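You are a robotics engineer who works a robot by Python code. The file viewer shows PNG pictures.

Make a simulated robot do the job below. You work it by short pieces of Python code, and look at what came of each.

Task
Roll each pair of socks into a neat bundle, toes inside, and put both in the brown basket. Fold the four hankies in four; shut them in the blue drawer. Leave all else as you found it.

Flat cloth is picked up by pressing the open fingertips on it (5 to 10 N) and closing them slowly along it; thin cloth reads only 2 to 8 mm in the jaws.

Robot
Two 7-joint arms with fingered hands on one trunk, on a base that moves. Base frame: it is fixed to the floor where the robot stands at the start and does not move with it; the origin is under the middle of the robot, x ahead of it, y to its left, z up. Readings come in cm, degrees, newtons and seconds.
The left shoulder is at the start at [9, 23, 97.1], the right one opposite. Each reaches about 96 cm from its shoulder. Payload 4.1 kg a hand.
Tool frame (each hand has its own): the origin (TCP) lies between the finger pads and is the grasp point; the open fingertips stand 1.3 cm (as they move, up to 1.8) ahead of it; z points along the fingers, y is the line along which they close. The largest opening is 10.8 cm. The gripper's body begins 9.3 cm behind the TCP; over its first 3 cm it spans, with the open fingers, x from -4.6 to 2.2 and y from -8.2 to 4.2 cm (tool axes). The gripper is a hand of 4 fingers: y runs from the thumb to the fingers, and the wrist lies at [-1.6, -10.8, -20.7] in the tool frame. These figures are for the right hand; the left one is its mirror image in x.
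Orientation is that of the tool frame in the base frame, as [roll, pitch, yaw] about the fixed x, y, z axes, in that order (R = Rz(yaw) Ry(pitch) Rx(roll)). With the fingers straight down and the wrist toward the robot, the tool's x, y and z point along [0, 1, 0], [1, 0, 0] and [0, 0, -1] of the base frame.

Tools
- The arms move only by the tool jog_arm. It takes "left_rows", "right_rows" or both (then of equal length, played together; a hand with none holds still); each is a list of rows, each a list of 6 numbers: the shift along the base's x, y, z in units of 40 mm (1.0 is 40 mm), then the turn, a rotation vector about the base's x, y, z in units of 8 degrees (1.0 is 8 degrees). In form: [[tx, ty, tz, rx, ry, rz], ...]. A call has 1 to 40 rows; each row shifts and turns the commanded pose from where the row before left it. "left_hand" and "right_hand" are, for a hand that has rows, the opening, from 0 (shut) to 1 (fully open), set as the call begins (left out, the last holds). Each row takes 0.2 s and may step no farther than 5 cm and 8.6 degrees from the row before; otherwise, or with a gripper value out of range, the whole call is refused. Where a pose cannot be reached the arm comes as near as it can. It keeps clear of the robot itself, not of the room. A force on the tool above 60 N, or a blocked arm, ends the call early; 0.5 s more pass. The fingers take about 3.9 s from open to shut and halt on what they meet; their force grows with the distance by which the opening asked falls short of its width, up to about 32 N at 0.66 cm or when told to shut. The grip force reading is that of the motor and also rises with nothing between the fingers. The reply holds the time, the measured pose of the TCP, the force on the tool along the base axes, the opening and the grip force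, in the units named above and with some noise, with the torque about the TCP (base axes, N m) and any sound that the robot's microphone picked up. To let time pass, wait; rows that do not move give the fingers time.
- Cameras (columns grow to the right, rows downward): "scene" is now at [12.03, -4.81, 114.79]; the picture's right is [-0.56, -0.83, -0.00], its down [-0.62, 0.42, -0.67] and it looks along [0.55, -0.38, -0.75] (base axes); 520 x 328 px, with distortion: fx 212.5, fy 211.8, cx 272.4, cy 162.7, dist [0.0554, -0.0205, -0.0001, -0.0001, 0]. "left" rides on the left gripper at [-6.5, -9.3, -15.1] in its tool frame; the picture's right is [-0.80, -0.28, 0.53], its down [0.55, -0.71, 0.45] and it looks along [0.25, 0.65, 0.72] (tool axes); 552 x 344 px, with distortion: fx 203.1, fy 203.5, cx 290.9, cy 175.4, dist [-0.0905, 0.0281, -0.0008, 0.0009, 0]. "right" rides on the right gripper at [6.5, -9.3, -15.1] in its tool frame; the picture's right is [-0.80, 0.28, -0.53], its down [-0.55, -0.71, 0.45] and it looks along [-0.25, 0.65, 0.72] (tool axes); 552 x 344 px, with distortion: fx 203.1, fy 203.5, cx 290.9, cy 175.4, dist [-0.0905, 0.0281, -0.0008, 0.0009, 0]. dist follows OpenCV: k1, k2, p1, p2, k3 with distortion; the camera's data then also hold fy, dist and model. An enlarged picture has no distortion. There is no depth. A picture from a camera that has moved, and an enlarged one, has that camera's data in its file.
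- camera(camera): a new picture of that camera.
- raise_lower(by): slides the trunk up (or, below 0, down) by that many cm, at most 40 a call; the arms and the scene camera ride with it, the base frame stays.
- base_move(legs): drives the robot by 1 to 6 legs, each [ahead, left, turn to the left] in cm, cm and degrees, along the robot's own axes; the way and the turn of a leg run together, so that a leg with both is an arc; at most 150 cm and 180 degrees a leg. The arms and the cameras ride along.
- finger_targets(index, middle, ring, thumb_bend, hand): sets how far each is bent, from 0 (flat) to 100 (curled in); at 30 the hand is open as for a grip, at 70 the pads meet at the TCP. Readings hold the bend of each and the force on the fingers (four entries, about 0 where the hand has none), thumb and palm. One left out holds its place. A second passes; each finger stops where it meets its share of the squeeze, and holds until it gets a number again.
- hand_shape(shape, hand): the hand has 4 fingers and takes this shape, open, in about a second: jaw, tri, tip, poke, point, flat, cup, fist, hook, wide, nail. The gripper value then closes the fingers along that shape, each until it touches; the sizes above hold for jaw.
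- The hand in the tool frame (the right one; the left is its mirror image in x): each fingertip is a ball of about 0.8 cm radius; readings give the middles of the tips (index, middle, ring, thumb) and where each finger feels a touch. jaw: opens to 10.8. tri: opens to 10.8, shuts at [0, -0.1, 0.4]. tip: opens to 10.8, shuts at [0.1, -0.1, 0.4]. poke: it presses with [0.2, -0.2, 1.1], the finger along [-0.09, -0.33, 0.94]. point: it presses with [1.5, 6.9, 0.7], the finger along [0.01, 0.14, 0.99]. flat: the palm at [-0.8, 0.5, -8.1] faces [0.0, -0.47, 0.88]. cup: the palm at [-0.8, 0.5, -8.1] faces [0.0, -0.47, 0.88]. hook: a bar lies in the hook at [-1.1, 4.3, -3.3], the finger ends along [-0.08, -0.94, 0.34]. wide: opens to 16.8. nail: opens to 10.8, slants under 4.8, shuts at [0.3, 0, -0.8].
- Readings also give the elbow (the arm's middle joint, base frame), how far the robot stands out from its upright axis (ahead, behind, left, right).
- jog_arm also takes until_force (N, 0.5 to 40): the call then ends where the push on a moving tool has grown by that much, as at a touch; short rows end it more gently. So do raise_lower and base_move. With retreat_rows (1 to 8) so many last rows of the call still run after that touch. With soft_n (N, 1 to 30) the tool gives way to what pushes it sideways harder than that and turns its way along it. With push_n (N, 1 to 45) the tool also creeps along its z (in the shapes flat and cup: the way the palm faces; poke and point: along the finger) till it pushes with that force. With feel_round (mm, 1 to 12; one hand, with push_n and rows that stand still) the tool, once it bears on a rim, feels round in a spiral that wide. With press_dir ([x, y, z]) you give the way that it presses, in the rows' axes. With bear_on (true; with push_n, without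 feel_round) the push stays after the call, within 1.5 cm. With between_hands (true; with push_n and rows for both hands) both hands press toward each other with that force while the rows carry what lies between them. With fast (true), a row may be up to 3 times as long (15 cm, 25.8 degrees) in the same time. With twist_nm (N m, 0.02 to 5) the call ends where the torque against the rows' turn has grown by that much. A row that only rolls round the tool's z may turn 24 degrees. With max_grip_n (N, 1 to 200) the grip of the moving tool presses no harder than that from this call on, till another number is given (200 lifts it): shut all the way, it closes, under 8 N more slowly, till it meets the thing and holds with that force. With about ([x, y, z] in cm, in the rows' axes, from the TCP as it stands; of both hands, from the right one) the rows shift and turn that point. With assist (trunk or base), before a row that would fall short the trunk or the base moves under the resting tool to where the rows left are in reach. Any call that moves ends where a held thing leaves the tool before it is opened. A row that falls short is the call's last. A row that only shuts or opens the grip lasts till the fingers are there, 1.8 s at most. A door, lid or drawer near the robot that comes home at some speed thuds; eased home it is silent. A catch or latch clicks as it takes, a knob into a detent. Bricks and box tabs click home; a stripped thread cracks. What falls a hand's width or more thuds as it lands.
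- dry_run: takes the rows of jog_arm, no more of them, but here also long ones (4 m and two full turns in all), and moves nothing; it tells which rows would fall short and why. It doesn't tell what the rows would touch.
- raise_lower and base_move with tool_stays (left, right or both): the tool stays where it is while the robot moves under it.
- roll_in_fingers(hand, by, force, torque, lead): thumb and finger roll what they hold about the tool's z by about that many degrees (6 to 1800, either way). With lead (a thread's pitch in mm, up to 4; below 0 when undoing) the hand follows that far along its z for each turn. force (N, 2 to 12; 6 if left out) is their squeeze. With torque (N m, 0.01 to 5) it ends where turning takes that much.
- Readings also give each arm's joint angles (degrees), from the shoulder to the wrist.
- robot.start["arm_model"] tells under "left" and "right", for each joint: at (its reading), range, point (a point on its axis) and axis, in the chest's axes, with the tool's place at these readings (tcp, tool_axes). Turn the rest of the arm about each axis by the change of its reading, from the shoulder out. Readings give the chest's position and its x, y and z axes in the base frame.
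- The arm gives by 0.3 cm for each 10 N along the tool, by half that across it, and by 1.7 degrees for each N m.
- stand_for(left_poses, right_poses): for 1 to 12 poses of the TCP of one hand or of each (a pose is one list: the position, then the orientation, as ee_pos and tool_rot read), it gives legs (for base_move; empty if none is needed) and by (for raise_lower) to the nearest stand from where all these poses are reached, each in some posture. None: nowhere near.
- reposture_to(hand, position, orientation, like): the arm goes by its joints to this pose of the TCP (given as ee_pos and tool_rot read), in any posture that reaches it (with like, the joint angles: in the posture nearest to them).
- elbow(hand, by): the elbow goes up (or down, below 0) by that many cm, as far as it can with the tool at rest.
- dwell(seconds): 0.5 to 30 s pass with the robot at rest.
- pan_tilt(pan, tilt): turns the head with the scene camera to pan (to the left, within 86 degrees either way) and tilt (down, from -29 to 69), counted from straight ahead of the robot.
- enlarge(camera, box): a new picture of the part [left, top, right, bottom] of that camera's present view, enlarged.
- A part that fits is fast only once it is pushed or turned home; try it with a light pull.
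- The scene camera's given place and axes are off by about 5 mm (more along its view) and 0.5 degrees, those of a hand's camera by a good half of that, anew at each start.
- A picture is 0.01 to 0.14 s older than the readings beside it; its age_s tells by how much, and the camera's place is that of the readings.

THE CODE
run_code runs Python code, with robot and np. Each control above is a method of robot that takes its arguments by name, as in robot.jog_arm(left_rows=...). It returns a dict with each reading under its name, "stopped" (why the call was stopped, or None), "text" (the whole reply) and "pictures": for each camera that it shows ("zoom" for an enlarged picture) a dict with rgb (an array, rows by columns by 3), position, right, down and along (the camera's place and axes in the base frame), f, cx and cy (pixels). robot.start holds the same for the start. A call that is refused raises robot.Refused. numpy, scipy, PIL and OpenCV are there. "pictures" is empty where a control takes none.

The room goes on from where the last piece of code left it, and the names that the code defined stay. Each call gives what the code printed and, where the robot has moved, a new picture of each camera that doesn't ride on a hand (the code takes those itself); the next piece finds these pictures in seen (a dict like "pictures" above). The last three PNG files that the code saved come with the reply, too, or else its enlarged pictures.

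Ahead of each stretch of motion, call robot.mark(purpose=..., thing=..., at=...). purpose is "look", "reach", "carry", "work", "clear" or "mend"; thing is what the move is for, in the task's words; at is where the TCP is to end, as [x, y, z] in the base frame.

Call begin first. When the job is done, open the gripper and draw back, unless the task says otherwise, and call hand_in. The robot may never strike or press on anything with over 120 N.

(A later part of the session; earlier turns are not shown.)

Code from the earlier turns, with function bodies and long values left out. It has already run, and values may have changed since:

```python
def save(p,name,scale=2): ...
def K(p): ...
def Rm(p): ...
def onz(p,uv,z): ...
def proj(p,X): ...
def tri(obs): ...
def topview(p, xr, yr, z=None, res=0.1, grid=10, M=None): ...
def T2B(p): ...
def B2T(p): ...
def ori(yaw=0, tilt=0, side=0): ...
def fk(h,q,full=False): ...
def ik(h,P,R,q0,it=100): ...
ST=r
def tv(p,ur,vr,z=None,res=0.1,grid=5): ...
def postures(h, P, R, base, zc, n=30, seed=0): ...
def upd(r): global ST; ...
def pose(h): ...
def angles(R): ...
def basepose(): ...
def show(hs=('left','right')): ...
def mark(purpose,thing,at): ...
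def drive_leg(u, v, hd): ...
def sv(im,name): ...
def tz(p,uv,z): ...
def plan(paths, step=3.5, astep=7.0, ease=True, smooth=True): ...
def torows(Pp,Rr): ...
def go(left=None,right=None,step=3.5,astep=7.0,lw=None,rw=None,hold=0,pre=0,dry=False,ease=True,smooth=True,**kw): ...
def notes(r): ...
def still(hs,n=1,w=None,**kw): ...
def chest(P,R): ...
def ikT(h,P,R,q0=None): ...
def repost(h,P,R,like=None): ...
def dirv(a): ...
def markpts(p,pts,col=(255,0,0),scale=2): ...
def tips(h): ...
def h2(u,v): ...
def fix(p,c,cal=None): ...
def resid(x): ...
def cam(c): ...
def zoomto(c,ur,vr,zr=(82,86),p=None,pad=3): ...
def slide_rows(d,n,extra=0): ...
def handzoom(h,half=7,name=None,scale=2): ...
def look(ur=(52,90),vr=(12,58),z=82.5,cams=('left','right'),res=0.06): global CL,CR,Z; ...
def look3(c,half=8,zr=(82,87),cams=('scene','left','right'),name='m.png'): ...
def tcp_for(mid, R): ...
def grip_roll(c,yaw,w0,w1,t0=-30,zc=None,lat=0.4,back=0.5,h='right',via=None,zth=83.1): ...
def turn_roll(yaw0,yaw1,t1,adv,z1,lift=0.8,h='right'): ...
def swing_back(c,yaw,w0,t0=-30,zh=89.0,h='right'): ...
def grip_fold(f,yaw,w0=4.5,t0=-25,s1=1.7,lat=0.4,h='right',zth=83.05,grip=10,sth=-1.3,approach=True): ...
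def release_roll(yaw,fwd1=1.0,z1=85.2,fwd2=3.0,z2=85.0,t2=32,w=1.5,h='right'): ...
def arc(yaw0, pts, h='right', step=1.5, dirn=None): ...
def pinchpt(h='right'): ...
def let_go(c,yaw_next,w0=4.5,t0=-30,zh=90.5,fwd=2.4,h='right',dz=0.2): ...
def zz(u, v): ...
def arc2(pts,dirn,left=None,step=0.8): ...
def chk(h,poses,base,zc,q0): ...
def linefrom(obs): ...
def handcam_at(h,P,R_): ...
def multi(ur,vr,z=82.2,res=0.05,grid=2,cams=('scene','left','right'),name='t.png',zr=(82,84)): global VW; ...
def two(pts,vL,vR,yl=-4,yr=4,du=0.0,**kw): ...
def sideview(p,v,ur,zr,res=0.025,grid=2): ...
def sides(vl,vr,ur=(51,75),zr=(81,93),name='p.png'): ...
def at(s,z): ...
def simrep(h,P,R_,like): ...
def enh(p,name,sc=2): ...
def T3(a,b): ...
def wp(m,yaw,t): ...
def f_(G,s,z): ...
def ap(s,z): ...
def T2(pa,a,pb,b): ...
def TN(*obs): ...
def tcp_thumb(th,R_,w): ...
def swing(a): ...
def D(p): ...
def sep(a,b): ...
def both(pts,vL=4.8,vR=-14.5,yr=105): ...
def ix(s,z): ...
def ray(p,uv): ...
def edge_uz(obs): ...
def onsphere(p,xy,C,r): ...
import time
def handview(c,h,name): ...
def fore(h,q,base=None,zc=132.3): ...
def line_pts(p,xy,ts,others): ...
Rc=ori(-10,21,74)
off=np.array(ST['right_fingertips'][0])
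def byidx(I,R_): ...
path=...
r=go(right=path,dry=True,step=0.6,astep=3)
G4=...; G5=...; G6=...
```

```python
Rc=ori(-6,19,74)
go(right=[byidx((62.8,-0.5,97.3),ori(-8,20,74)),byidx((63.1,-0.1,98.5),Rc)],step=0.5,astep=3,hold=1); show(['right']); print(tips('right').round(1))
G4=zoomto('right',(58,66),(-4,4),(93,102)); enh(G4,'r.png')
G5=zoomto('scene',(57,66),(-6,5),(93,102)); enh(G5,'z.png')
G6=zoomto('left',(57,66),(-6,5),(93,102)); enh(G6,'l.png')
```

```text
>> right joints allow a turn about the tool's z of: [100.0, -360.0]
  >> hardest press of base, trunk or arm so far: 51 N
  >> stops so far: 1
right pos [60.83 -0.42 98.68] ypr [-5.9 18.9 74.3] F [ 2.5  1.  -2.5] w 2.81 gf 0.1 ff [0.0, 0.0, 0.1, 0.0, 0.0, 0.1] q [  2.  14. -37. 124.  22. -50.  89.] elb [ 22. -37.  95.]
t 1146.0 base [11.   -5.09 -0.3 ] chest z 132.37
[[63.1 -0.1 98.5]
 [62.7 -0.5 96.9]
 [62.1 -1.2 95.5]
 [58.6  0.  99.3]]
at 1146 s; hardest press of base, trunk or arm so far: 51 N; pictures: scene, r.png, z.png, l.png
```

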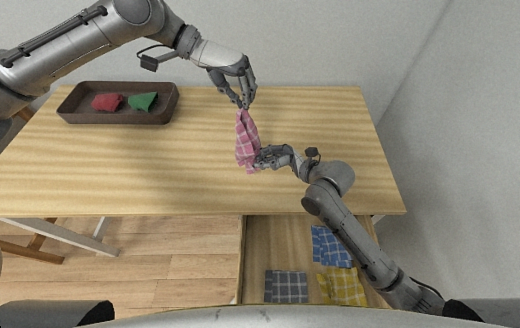

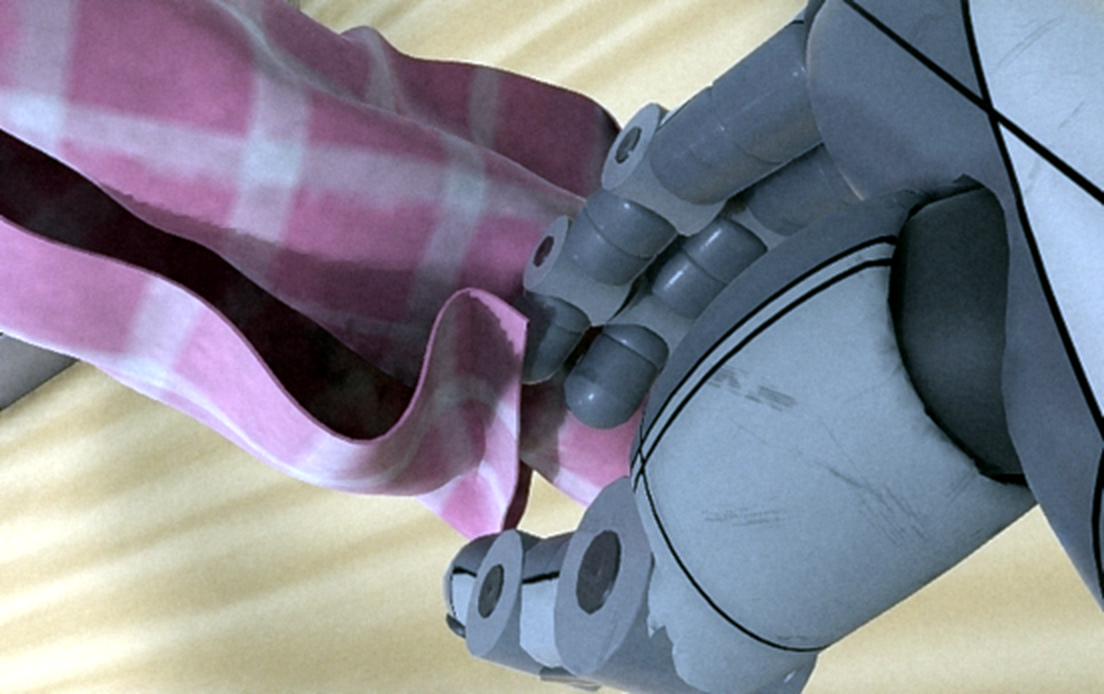

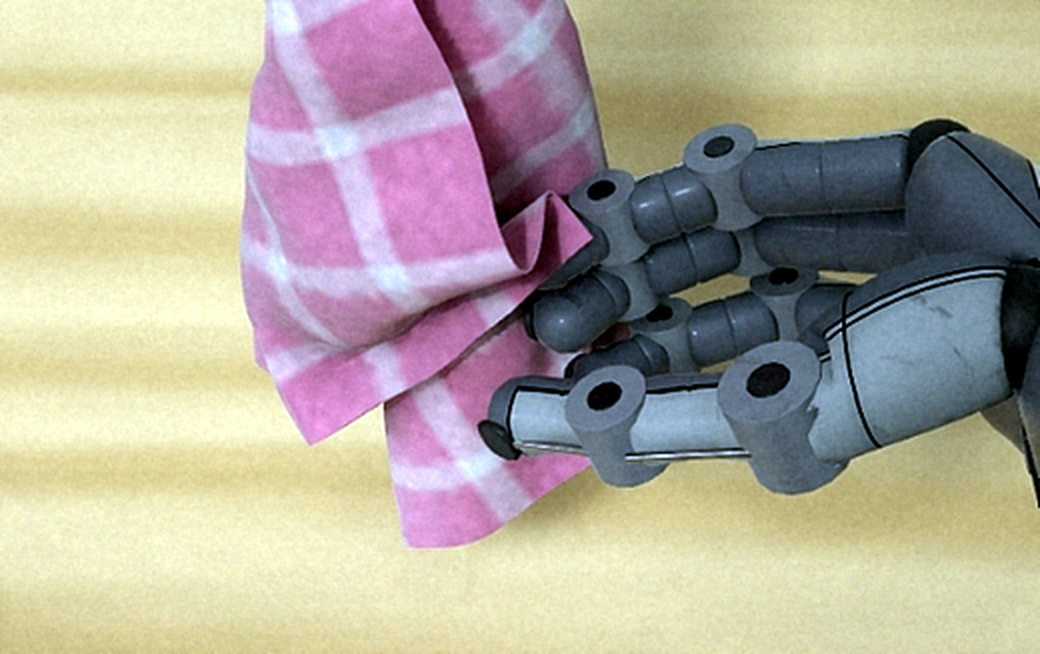

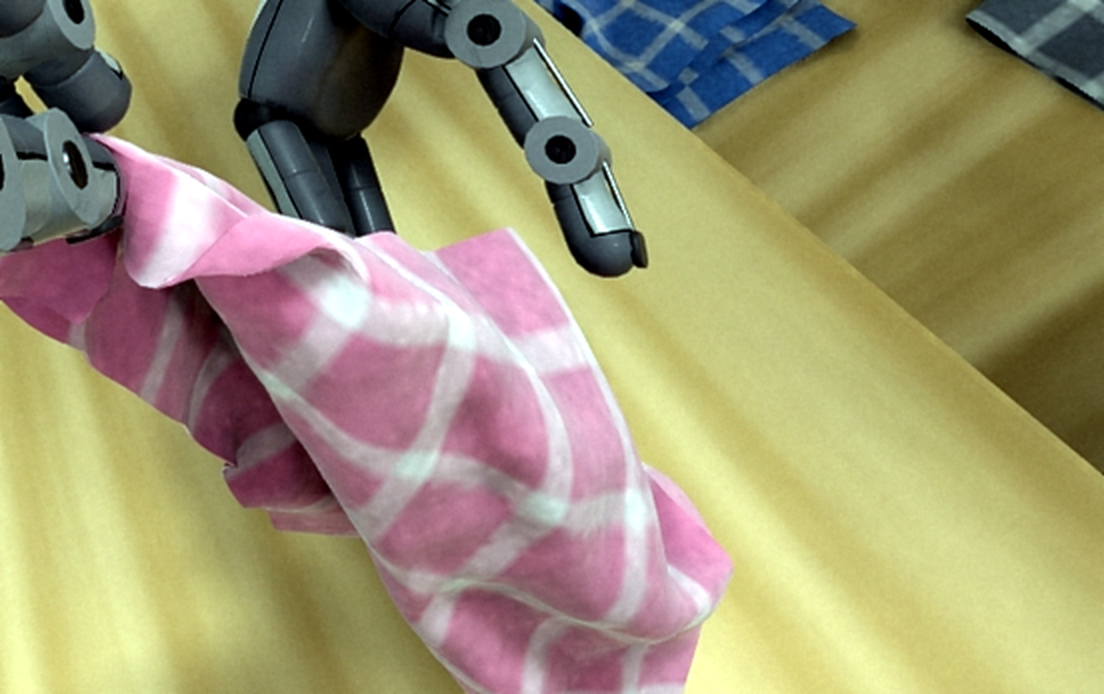

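```python
P,R_=pose('right')
def intool(X): return ((np.array(X)-P)@R_).round(2)
for nm,o in [('corner',((G4,(527,320)),(G5,(592,238)))),('crease',((G4,(468,290)),(G5,(553,194)))),('bulge',((G4,(372,440)),(G5,(524,270)),(G6,(512,229)))),('s3',((G4,(178,283)),(G5,(457,108)))),('hem s1',((G4,(517,490)),(G5,(388,398))))]:
    X,e=TN(*o); print(nm,X,e,intool(X))
print(ST['right_fingertips'])
G7=zoomto('right',(60,64),(-3,2),(96,101)); enh(G7,'r.png')
G8=zoomto('scene',(60,64),(-3,2),(96,101)); enh(G8,'z.png')
```

```text
corner [ 62.3  -1.5 100.1] [0.17, 0.17] [ 1.53  1.03 -1.39]
crease [ 63.   -0.6 100.7] [0.18, 0.18] [ 2.53  1.4  -0.67]
bulge [ 60.   -0.1 102. ] [0.24, 0.18, 0.11] [ 2.82 -1.89 -0.55]
s3 [ 61.8   1.  105.1] [0.1, 0.1] [ 6.51 -1.31 -0.26]
hem s1 [61.5  3.3 95.4] [0.02, 0.02] [-1.88  1.33  4.44]
[[0.74, 2.19, 0.4], [-1.01, 2.29, 0.36], [-2.65, 2.34, 0.07], [-0.1, -2.39, 0.23]]
at 1146 s; hardest press of base, trunk or arm so far: 51 N; pictures: r.png, z.png
```

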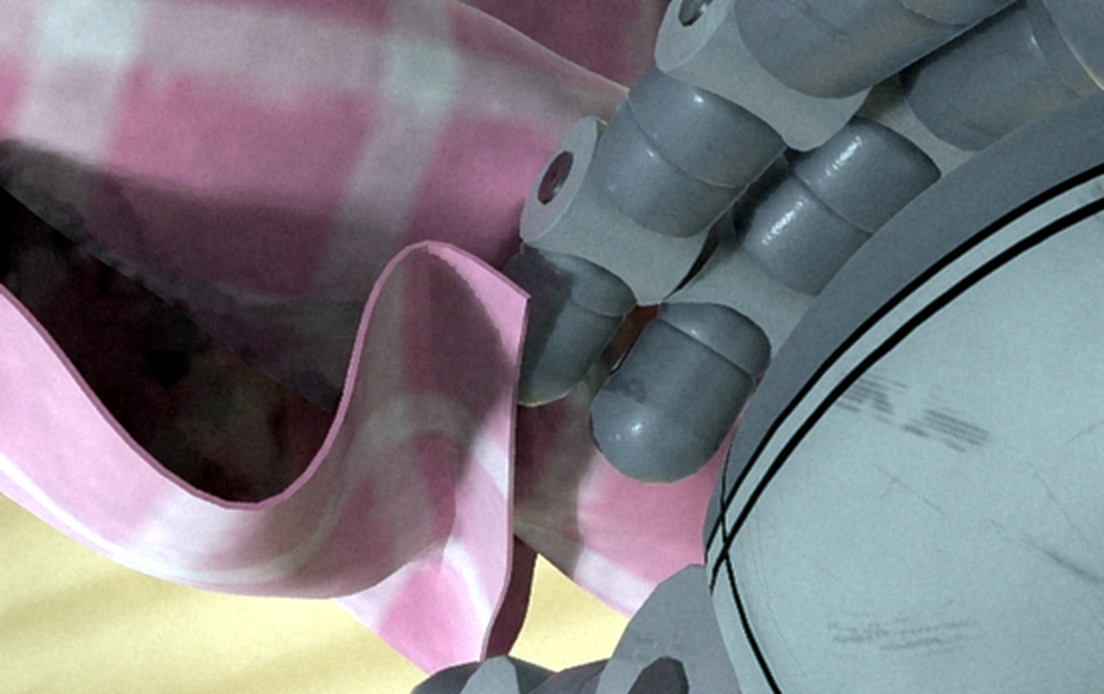

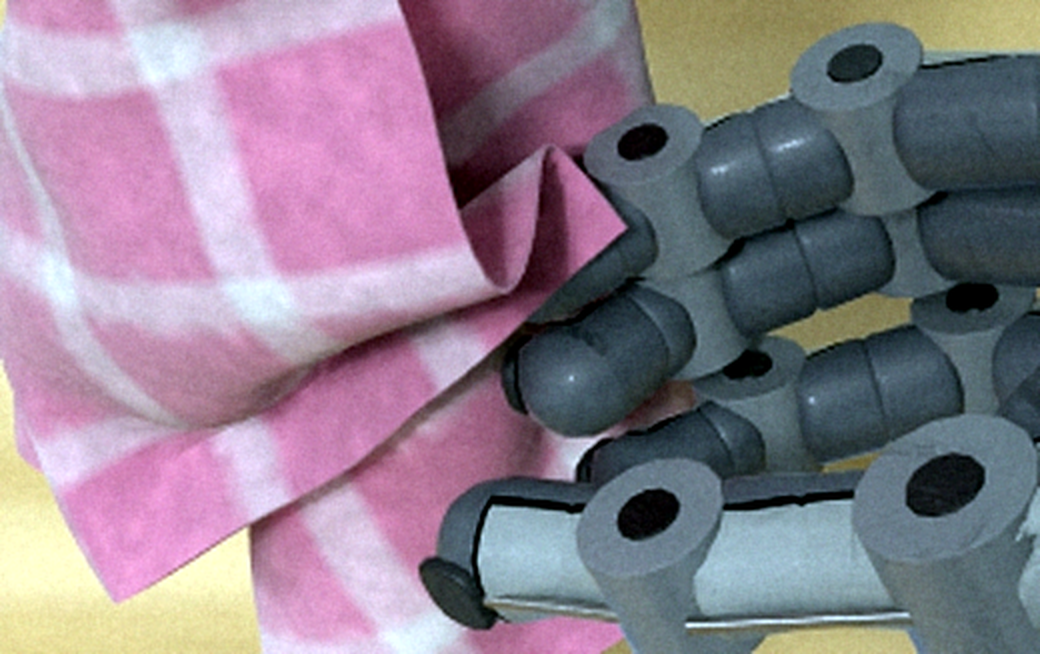

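```python
Rc=ori(-4,10,74)
PL,RL=pose('left')
R1=[byidx((62.7,-0.2,96.8),ori(-5,17,74)),byidx((62.4,0.2,95.0),ori(-4,14,74))]
go(right=R1,step=0.6,astep=3)
R2=[byidx((65.0,1.0,95.0),Rc)]
L2=[(PL+[-3.5,0,0],RL)]
r=go(left=L2,right=R2,dry=True,step=0.6,astep=3)
if 'every row' in r['text']:
    go(left=L2,right=R2,step=0.5,astep=3,hold=2); show(['left','right']); print(tips('right').round(1)); time.sleep(1)
    G4=zoomto('right',(58,68),(-4,6),(92,102)); enh(G4,'r.png')
    G5=zoomto('scene',(57,68),(-6,7),(92,102)); enh(G5,'z.png')
    G6=zoomto('left',(57,68),(-6,7),(92,102)); enh(G6,'l.png')
```

```text
>> right joints allow a turn about the tool's z of: [110.0, -360.0]
  >> hardest press of base, trunk or arm so far: 51 N
  >> stops so far: 1
7 rows; every row is in reach
left fingertips at the last pose, as now bent (base frame): [[59.6, -15.1, 115.2], [61.3, -15.7, 115.1], [63.2, -16.0, 115.6], [60.9, -14.1, 114.9]]
right fingertips at the last pose, as now bent (base frame): [[62.9, -16.6, 95.0], [62.5, -17.0, 93.3], [62.0, -17.6, 91.8], [58.4, -15.3, 95.0]]
  >> left_mean force: [0.78, -1.51, -1.33]
  >> right_mean force: [1.28, -2.24, -0.66]
  >> left joints allow a turn about the tool's z of: [170.0, -160.0]
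  >> right joints allow a turn about the tool's z of: [120.0, -360.0]
  >> hardest press of base, trunk or arm so far: 51 N
  >> stops so far: 1
left pos [ 62.47   2.05 115.56] ypr [-97.8 -16.4  -0.1] F [ 1.2 -1.3 -1.4] w 0.0 gf 10.3 ff [0.0, 0.1, 0.1, 0.1, 0.0, 0.1] q [ 58.  59. -44. 122. 113. -58. -32.] elb [ 46.  45. 127.]
right pos [62.65  0.58 94.78] ypr [-3.9  9.9 73.7] F [ 1.9 -1.9 -0.6] w 2.81 gf 0.0 ff [0.0, 0.0, 0.1, 0.0, 0.0, 0.0] q [  3.  15. -39. 115.  23. -36.  79.] elb [ 23. -37.  95.]
t 1151.3 base [11.   -5.09 -0.3 ] chest z 132.37
[[64.9  1.  95. ]
 [64.7  0.5 93.3]
 [64.5 -0.2 91.9]
 [60.3  0.9 95. ]]
at 1152 s; hardest press of base, trunk or arm so far: 51 N; pictures: scene, r.png, z.png, l.png
```

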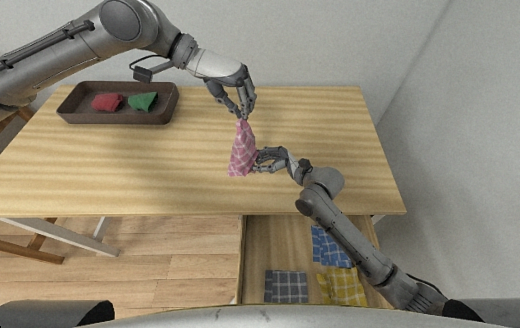

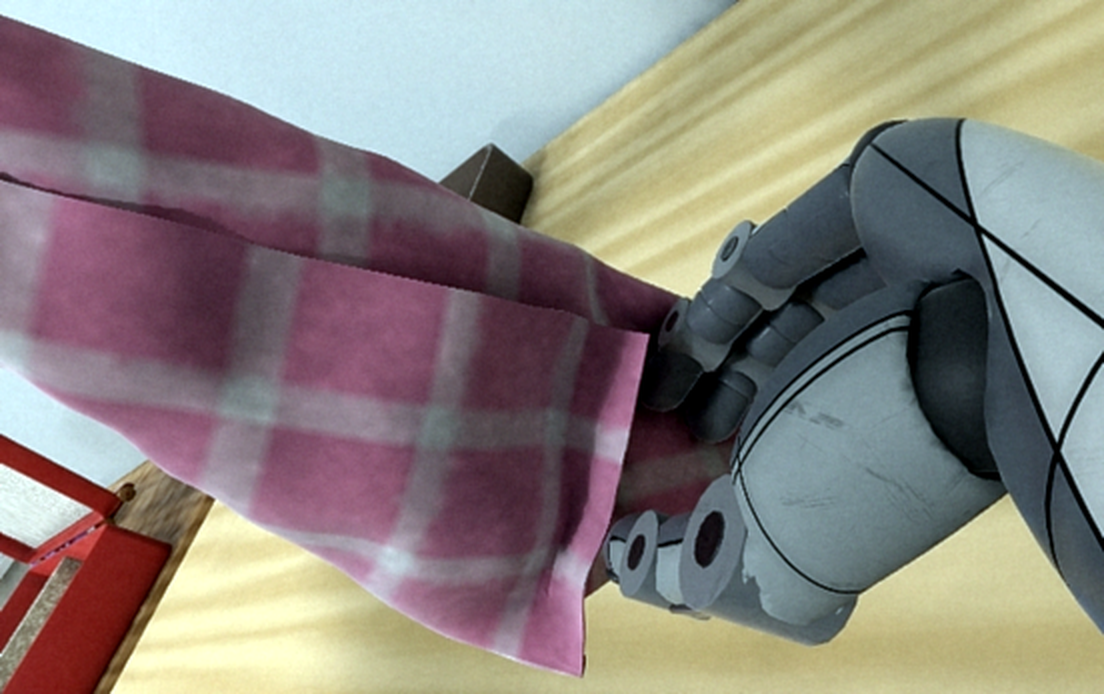

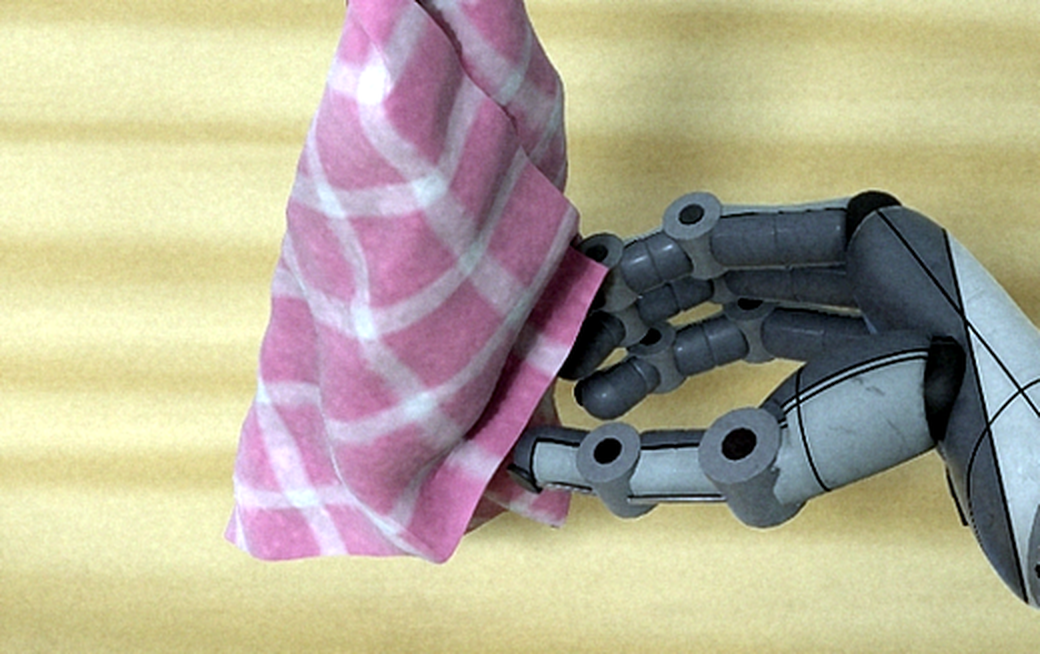

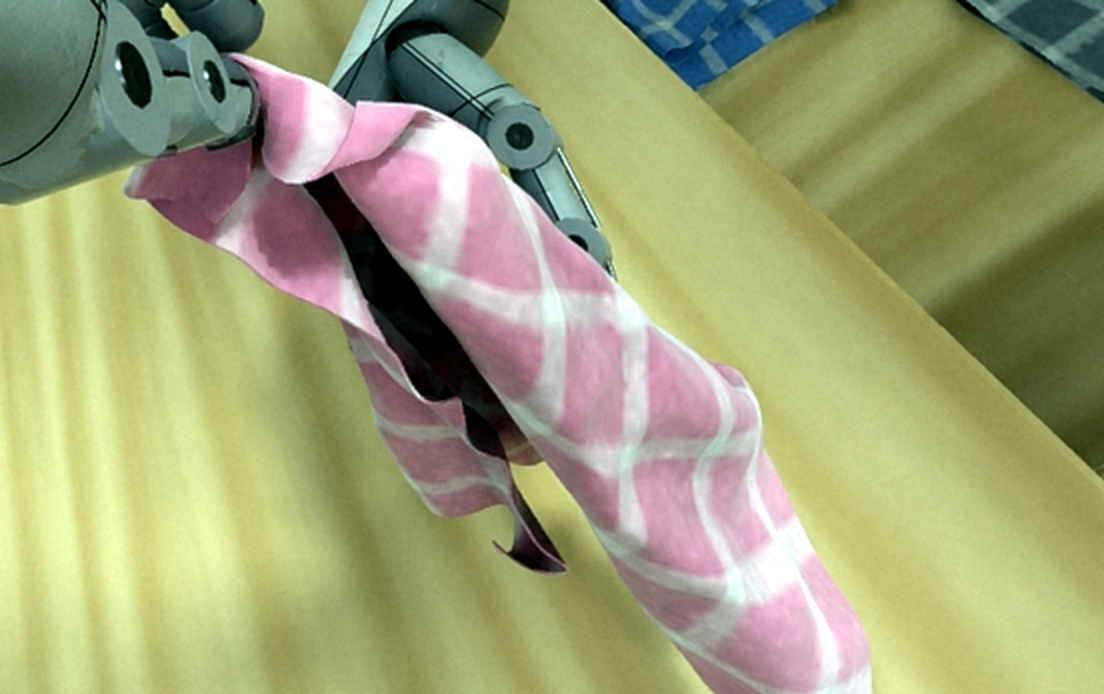

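```python
P,R_=pose('right')
for nm,o in [('corner',((G4,(649,335)),(G5,(608,269)))),('crease',((G4,(600,322)),(G5,(578,232)))),('edge s1',((G4,(578,318)),(G5,(575,212)))),('edge s2',((G4,(462,290)),(G5,(520,152)))),('hem s1',((G4,(626,445)),(G5,(562,362)))),('hem s2',((G4,(588,572)),(G5,(490,472)))),('x11',((G4,(555,428)),(G5,(518,320)))),('x21',((G4,(440,428)),(G5,(470,265)))),('bend',((G4,(582,675)),(G5,(442,562))))]:
    X,e=TN(*o); print(nm,X,e,intool(X))
G7=zoomto('right',(61,67),(-3,4),(93,100)); enh(G7,'r.png')
```

```text
corner [64.3 -0.8 97.4] [0.22, 0.22] [ 2.41  1.26 -2.02]
crease [64.5 -0.  98.4] [0.37, 0.37] [ 3.61  1.23 -1.53]
edge s1 [64.4  0.1 99. ] [0.54, 0.54] [ 4.18  1.02 -1.6 ]
edge s2 [ 64.3   1.3 101.5] [0.63, 0.63] [ 6.85  0.41 -1.14]
hem s1 [61.9  0.3 96.5] [0.2, 0.2] [ 1.41 -1.02 -0.76]
hem s2 [59.4  2.1 95.4] [0.11, 0.11] [ 0.4  -3.41  1.23]
x11 [62.1  1.4 97.9] [0.31, 0.31] [ 3.07 -1.13 -0.08]
x21 [ 61.5   2.4 100.4] [0.66, 0.66] [ 5.59 -2.22  0.18]
bend [57.5  3.3 94. ] [0.15, 0.15] [-0.95 -5.11  2.74]
at 1152 s; hardest press of base, trunk or arm so far: 51 N; pictures: r.png
```

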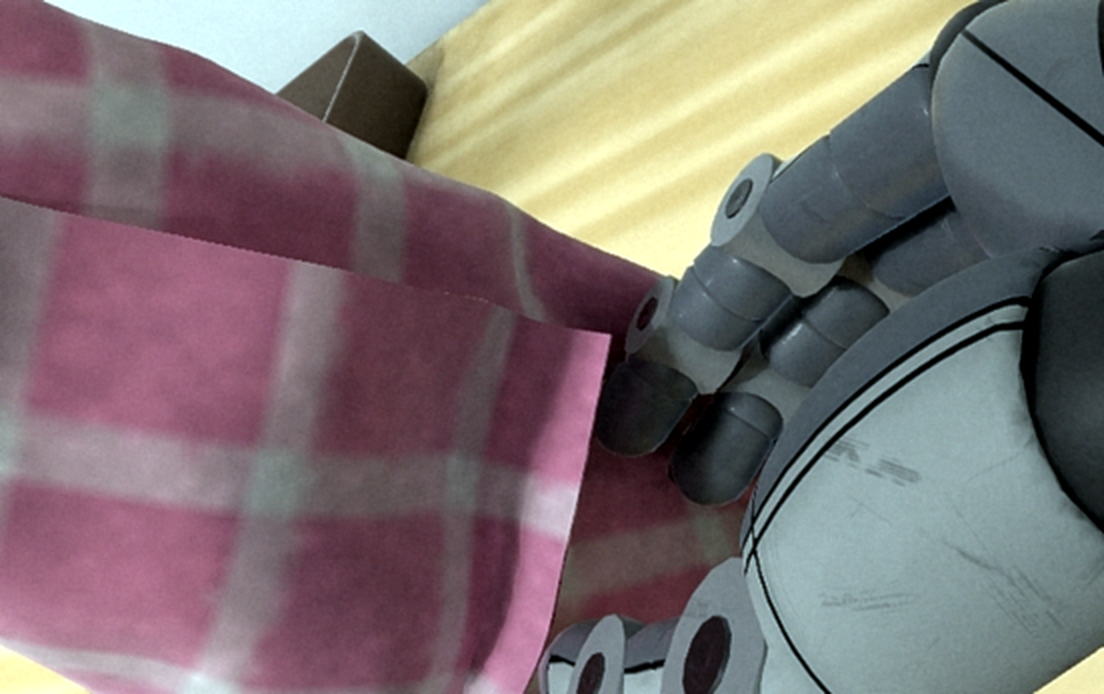

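```python
Rc=ori(16,4,76)
path=[byidx((64.5,1.6,95.2),ori(7,8,75)),byidx((64.1,2.2,95.8),ori(14,5,76)),byidx((64.1,2.5,97.0),Rc)]
go(right=path,step=0.5,astep=3,hold=1); show(['right']); print(tips('right').round(1))
G4=zoomto('right',(59,68),(-3,6),(93,102)); enh(G4,'r.png')
G5=zoomto('scene',(57,68),(-5,7),(93,102)); enh(G5,'z.png')
```

```text
>> right joints allow a turn about the tool's z of: [180.0, -10.0]
  >> hardest press of base, trunk or arm so far: 51 N
  >> stops so far: 1
right pos [62.17  1.3  96.53] ypr [16.   4.  76.1] F [ 2.7 -0.4  0.8] w 2.81 gf 0.1 ff [0.1, 0.1, 0.1, 0.0, 0.1, 0.1] q [ 22.  33. -53. 112.  58. -20.  64.] elb [ 34. -47. 102.]
t 1154.6 base [11.   -5.09 -0.3 ] chest z 132.37
[[64.2  2.5 97. ]
 [64.3  2.  95.3]
 [64.4  1.3 93.8]
 [59.8  0.8 96.5]]
at 1155 s; hardest press of base, trunk or arm so far: 51 N; pictures: scene, r.png, z.png
```

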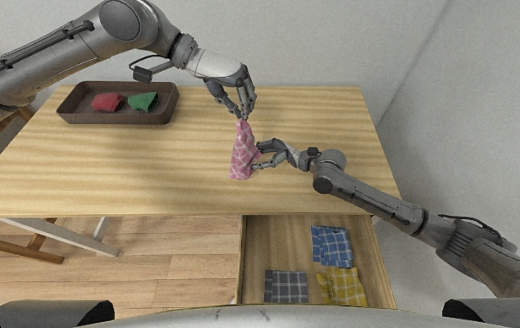

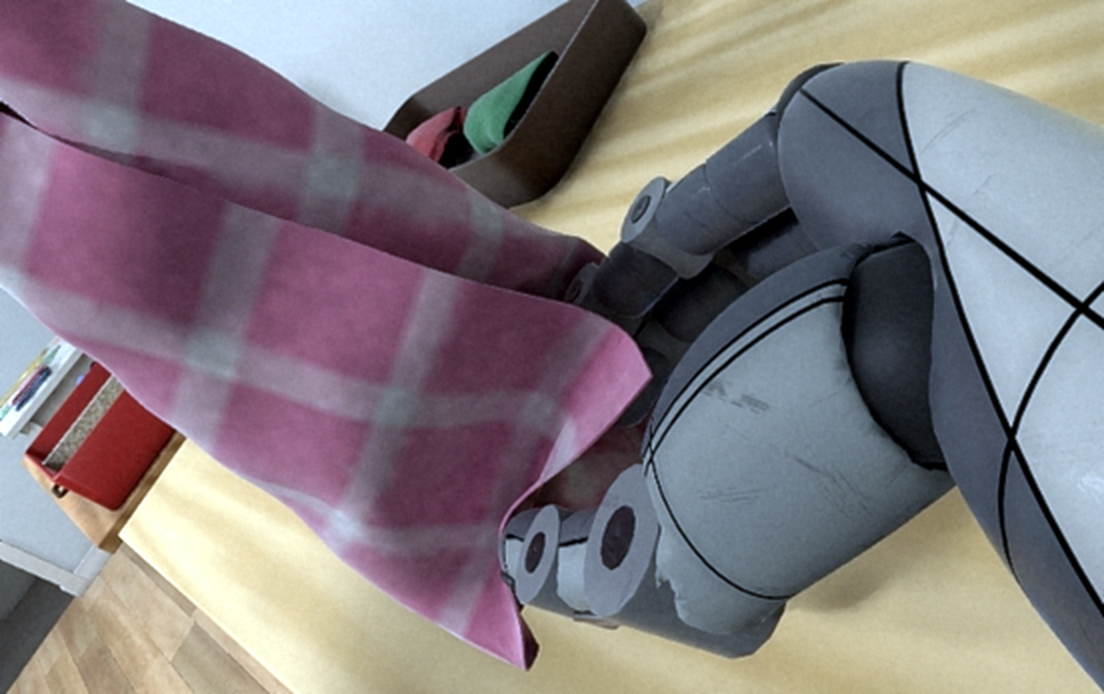

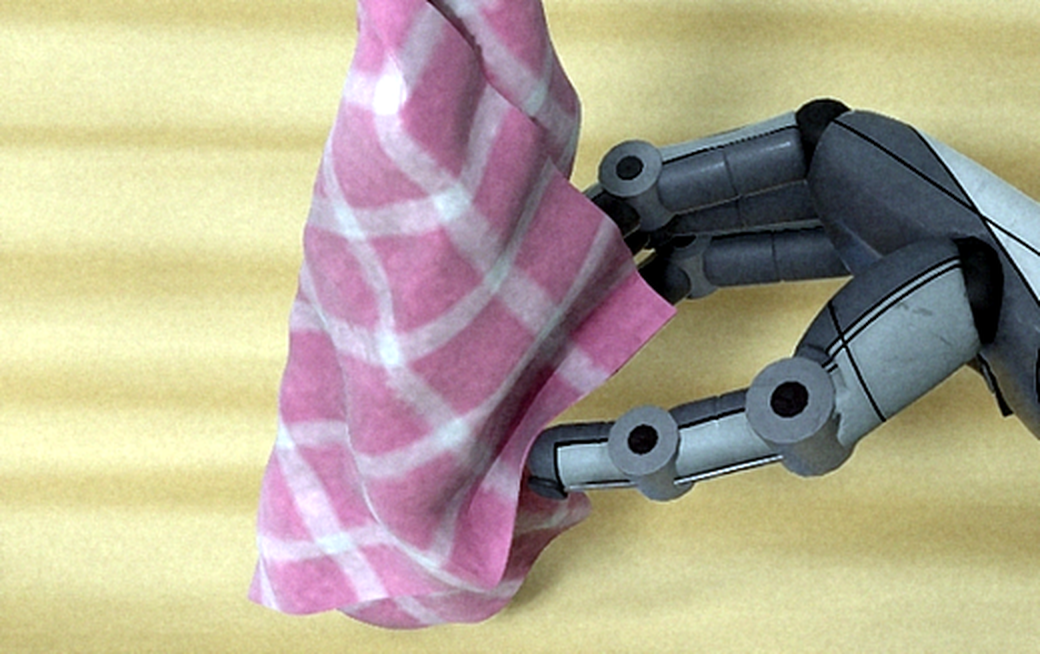

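```python
P,R_=pose('right')
for nm,o in [('corner',((G4,(652,377)),(G5,(677,312)))),('edge s1',((G4,(590,315)),(G5,(612,222)))),('hem s1',((G4,(568,455)),(G5,(598,385)))),('x11',((G4,(540,408)),(G5,(545,322))))]:
    X,e=TN(*o); print(nm,X,e,intool(X))
Rc=ori(40,0,76)
path=[byidx((64.1,2.2,96.9),ori(28,2,76)),byidx((64.0,2.0,97.1),ori(38,0,76)),byidx((64.0,2.1,98.0),Rc)]
r=go(right=path,dry=True,step=0.5,astep=3)
if 'every row' in r['text']:
    go(right=path,step=0.5,astep=3,hold=1); show(['right']); print(tips('right').round(1))
    G4=zoomto('right',(59,68),(-4,5),(93,102)); enh(G4,'r.png')
    G5=zoomto('scene',(57,68),(-5,7),(93,102)); enh(G5,'z.png')
```

```text
corner [63.  -2.1 97.8] [0.17, 0.17] [ 0.38 -0.23 -3.69]
edge s1 [64.3 -0.5 99. ] [0.63, 0.63] [ 1.94  1.37 -2.87]
hem s1 [61.2 -0.2 97.4] [0.06, 0.06] [ 0.47 -1.4  -1.32]
x11 [62.3  1.1 97.9] [0.38, 0.38] [ 1.28 -0.03 -0.55]
11 rows; every row is in reach
right fingertips at the last pose, as now bent (base frame): [[62.2, -15.2, 98.0], [62.5, -15.6, 96.3], [62.8, -16.2, 94.7], [58.2, -17.4, 97.2]]
  >> right joints allow a turn about the tool's z of: [160.0, -80.0]
  >> hardest press of base, trunk or arm so far: 51 N
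  >> stops so far: 1
right pos [62.76  0.28 97.36] ypr [40.1 -0.2 76.1] F [2.6 0.7 0.4] w 2.81 gf 0.1 ff [0.0, 0.0, 0.0, 0.0, 0.0, 0.0] q [ 37.  34. -49.  94. 120. -42.   7.] elb [ 43. -46. 108.]
t 1157.9 base [11.   -5.09 -0.3 ] chest z 132.35
[[64.1  2.1 98. ]
 [64.4  1.8 96.3]
 [64.9  1.4 94.8]
 [60.8 -1.1 97.2]]
at 1158 s; hardest press of base, trunk or arm so far: 51 N; pictures: scene, r.png, z.png
```

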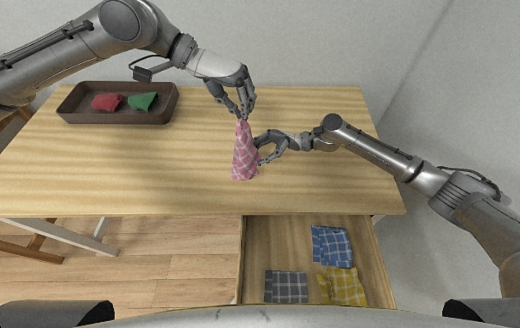

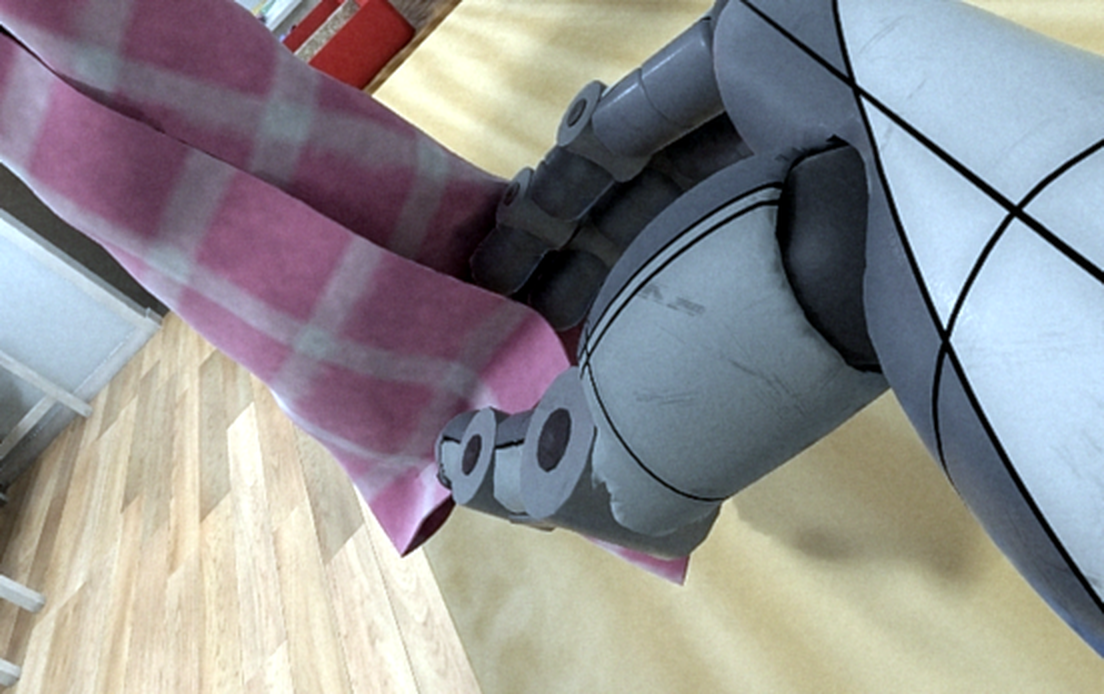

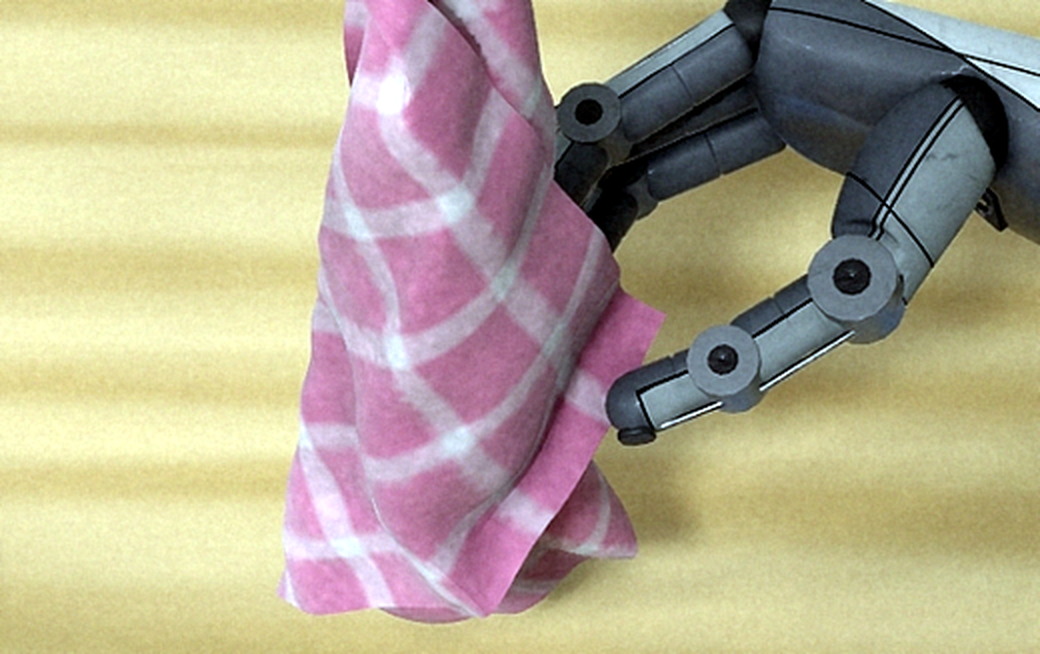

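```python
P,R_=pose('right')
for nm,o in [('crease',((G4,(537,315)),(G5,(620,287)))),('edge s1',((G4,(508,297)),(G5,(602,236)))),('edge s2',((G4,(368,240)),(G5,(548,170)))),('x11',((G4,(460,375)),(G5,(555,348)))),('x21',((G4,(320,340)),(G5,(505,290))))]:
    X,e=TN(*o); print(nm,X,e,intool(X))
print(ST['right_fingertips'])
```

```text
crease [63.6 -0.8 97.9] [0.14, 0.14] [ 0.2  -0.05 -1.46]
edge s1 [63.8 -0.5 99. ] [0.62, 0.62] [ 1.29  0.3  -1.62]
edge s2 [ 63.    0.5 102. ] [0.95, 0.95] [ 4.51  0.34 -1.1 ]
x11 [61.6  0.6 97.7] [0.41, 0.41] [ 0.57 -0.68  0.88]
x21 [ 60.5   1.4 100.9] [0.85, 0.85] [ 4.   -0.99  1.39]
[[0.74, 2.19, 0.4], [-1.01, 2.29, 0.36], [-2.65, 2.34, 0.07], [-0.1, -2.39, 0.23]]
at 1158 s; hardest press of base, trunk or arm so far: 51 N; pictures: none, as the robot has not moved
```

```python
P,R_=pose('right')
go(right=[(P+R_@np.array([0.65,0,-0.1]),R_)],step=0.35,ease=False)
P,R_=pose('right')
go(right=[(P+R_@np.array([0,-0.2,0]),R_)],rw=0,step=0.1,hold=6,max_grip_n=10,ease=False); show(['left','right']); print(ST['right_fingertips'])
G4=zoomto('right',(59,68),(-4,5),(93,102)); enh(G4,'r.png')
G5=zoomto('scene',(57,68),(-5,7),(93,102)); enh(G5,'z.png')
```

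```text
>> right joints allow a turn about the tool's z of: [160.0, -80.0]
  >> hardest press of base, trunk or arm so far: 51 N
  >> stops so far: 1
  >> left_mean force: [-1.68, -1.52, -0.29]
  >> right_mean force: [2.74, -1.06, 0.77]
  >> right joints allow a turn about the tool's z of: [160.0, -80.0]
  >> hardest press of base, trunk or arm so far: 51 N
  >> stops so far: 1
left pos [ 62.47   2.   115.57] ypr [-97.8 -16.3  -0.1] F [-1.2 -1.9 -0.3] w 0.0 gf 9.5 ff [0.0, 0.1, 0.0, 0.0, 0.0, 0.1] q [ 58.  59. -44. 122. 113. -58. -32.] elb [ 46.  46. 127.]
right pos [62.55  0.18 98.02] ypr [40.1 -0.2 76.1] F [ 2.9 -0.2  0.8] w 0.0 gf 10.4 ff [0.0, 0.0, 0.0, 0.0, 0.0, 0.1] q [ 37.  35. -49.  95. 120. -42.   8.] elb [ 43. -46. 108.]
t 1163.1 base [11.   -5.09 -0.3 ] chest z 132.35
[[1.06, 0.08, 0.42], [-0.95, 0.09, 0.56], [-2.62, -0.06, -0.01], [0.08, -0.88, 0.39]]
at 1163 s; hardest press of base, trunk or arm so far: 51 N; pictures: scene, r.png, z.png
```

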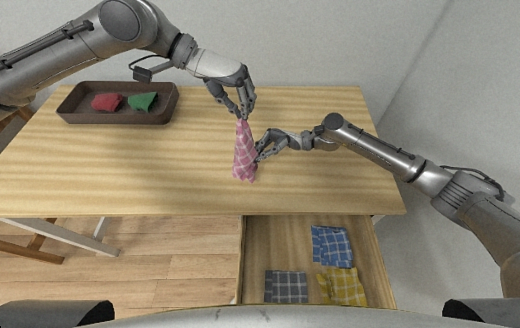

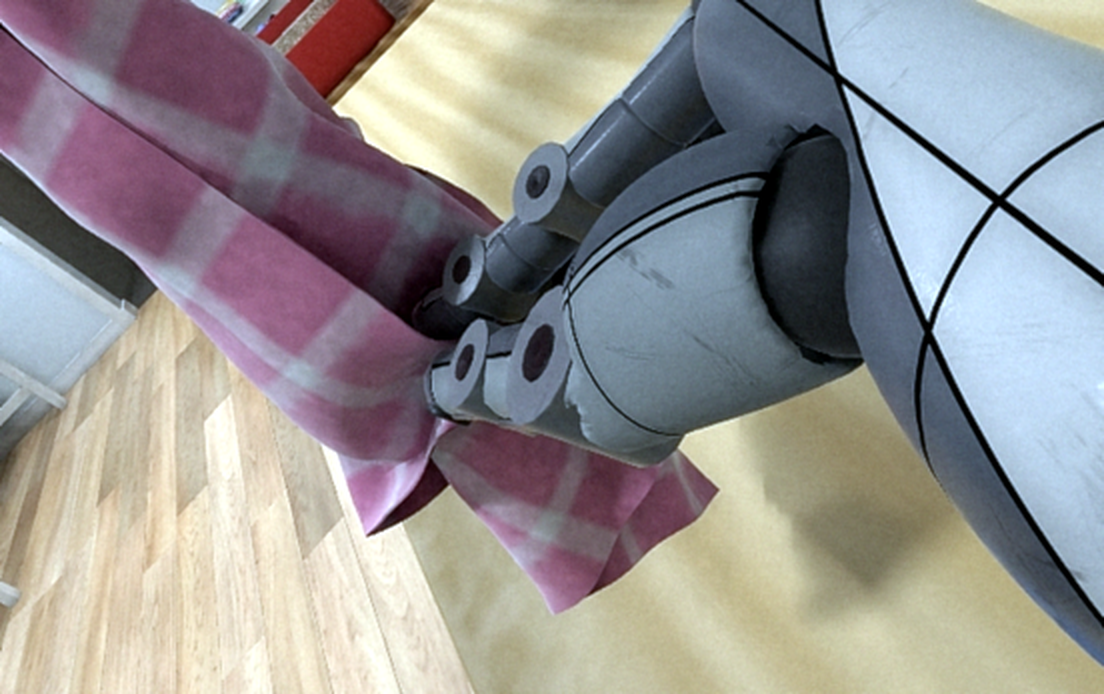

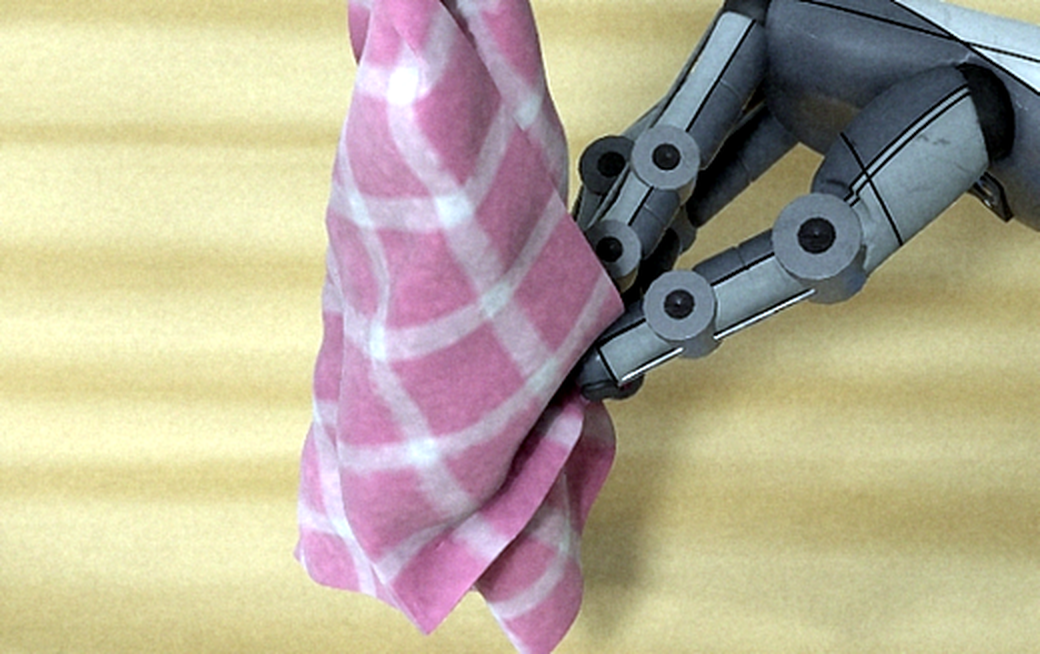

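```python
L=[((65,4,113.5),ori(-70,-12)),((68,5.5,111),ori(-38,-7)),((70,5.7,109),ori(-8,-3))]
R_=[((65,-5,99.7),ori(30,0,60)),((68,-10.5,103.5),ori(18,-2,35)),((70,-13.5,109),ori(7,-3,4))]
r=go(left=L,right=R_,dry=True,step=1.5,astep=4)
if 'every row' in r['text']:
    mark('mend','pink hanky',(70,5.7,109))
    go(left=L,right=R_,step=1.5,astep=4,hold=2); show(['left','right']); time.sleep(1.0)
    GA=zoomto('scene',(64,76),(-20,12),(83,110)); enh(GA,'z.png')
    GL=cam('left'); enh(GL,'l.png')
    GR=cam('right'); enh(GR,'r.png')
```

```text
25 rows; every row is in reach
left fingertips at the last pose, as now bent (base frame): [[69.1, -14.4, 108.5], [69.7, -12.7, 108.4], [70.0, -10.9, 109.0], [68.0, -13.0, 108.6]]
right fingertips at the last pose, as now bent (base frame): [[64.1, -30.9, 108.7], [63.8, -32.8, 108.4], [63.4, -34.5, 108.8], [62.9, -31.6, 108.6]]
  >> left_mean force: [-1.09, -0.71, 0.02]
  >> right_mean force: [2.69, -0.66, 1.35]
  >> left joints allow a turn about the tool's z of: [250.0, -80.0]
  >> right joints allow a turn about the tool's z of: [80.0, -250.0]
  >> hardest press of base, trunk or arm so far: 51 N
  >> stops so far: 1
left pos [ 70.05   5.66 108.99] ypr [-8.3 -3.3  0.2] F [-1. -1.  0.] w 0.0 gf 9.8 ff [0.0, 0.0, 0.0, 0.0, 0.0, 0.0] q [ 54.  48. -58. 131.  33. -91.  75.] elb [ 48.  40. 120.]
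right pos [ 70.01 -13.58 108.99] ypr [ 7.  -3.2  4. ] F [3.1 0.4 1.7] w 0.0 gf 10.1 ff [0.0, 0.1, 0.0, 0.0, 0.1, 0.0] q [ 62.  51. -69. 130.  35. -83.  86.] elb [ 50. -51. 125.]
t 1169.0 base [11.   -5.09 -0.3 ] chest z 132.45
at 1169 s; hardest press of base, trunk or arm so far: 51 N; pictures: scene, z.png, l.png, r.png
```

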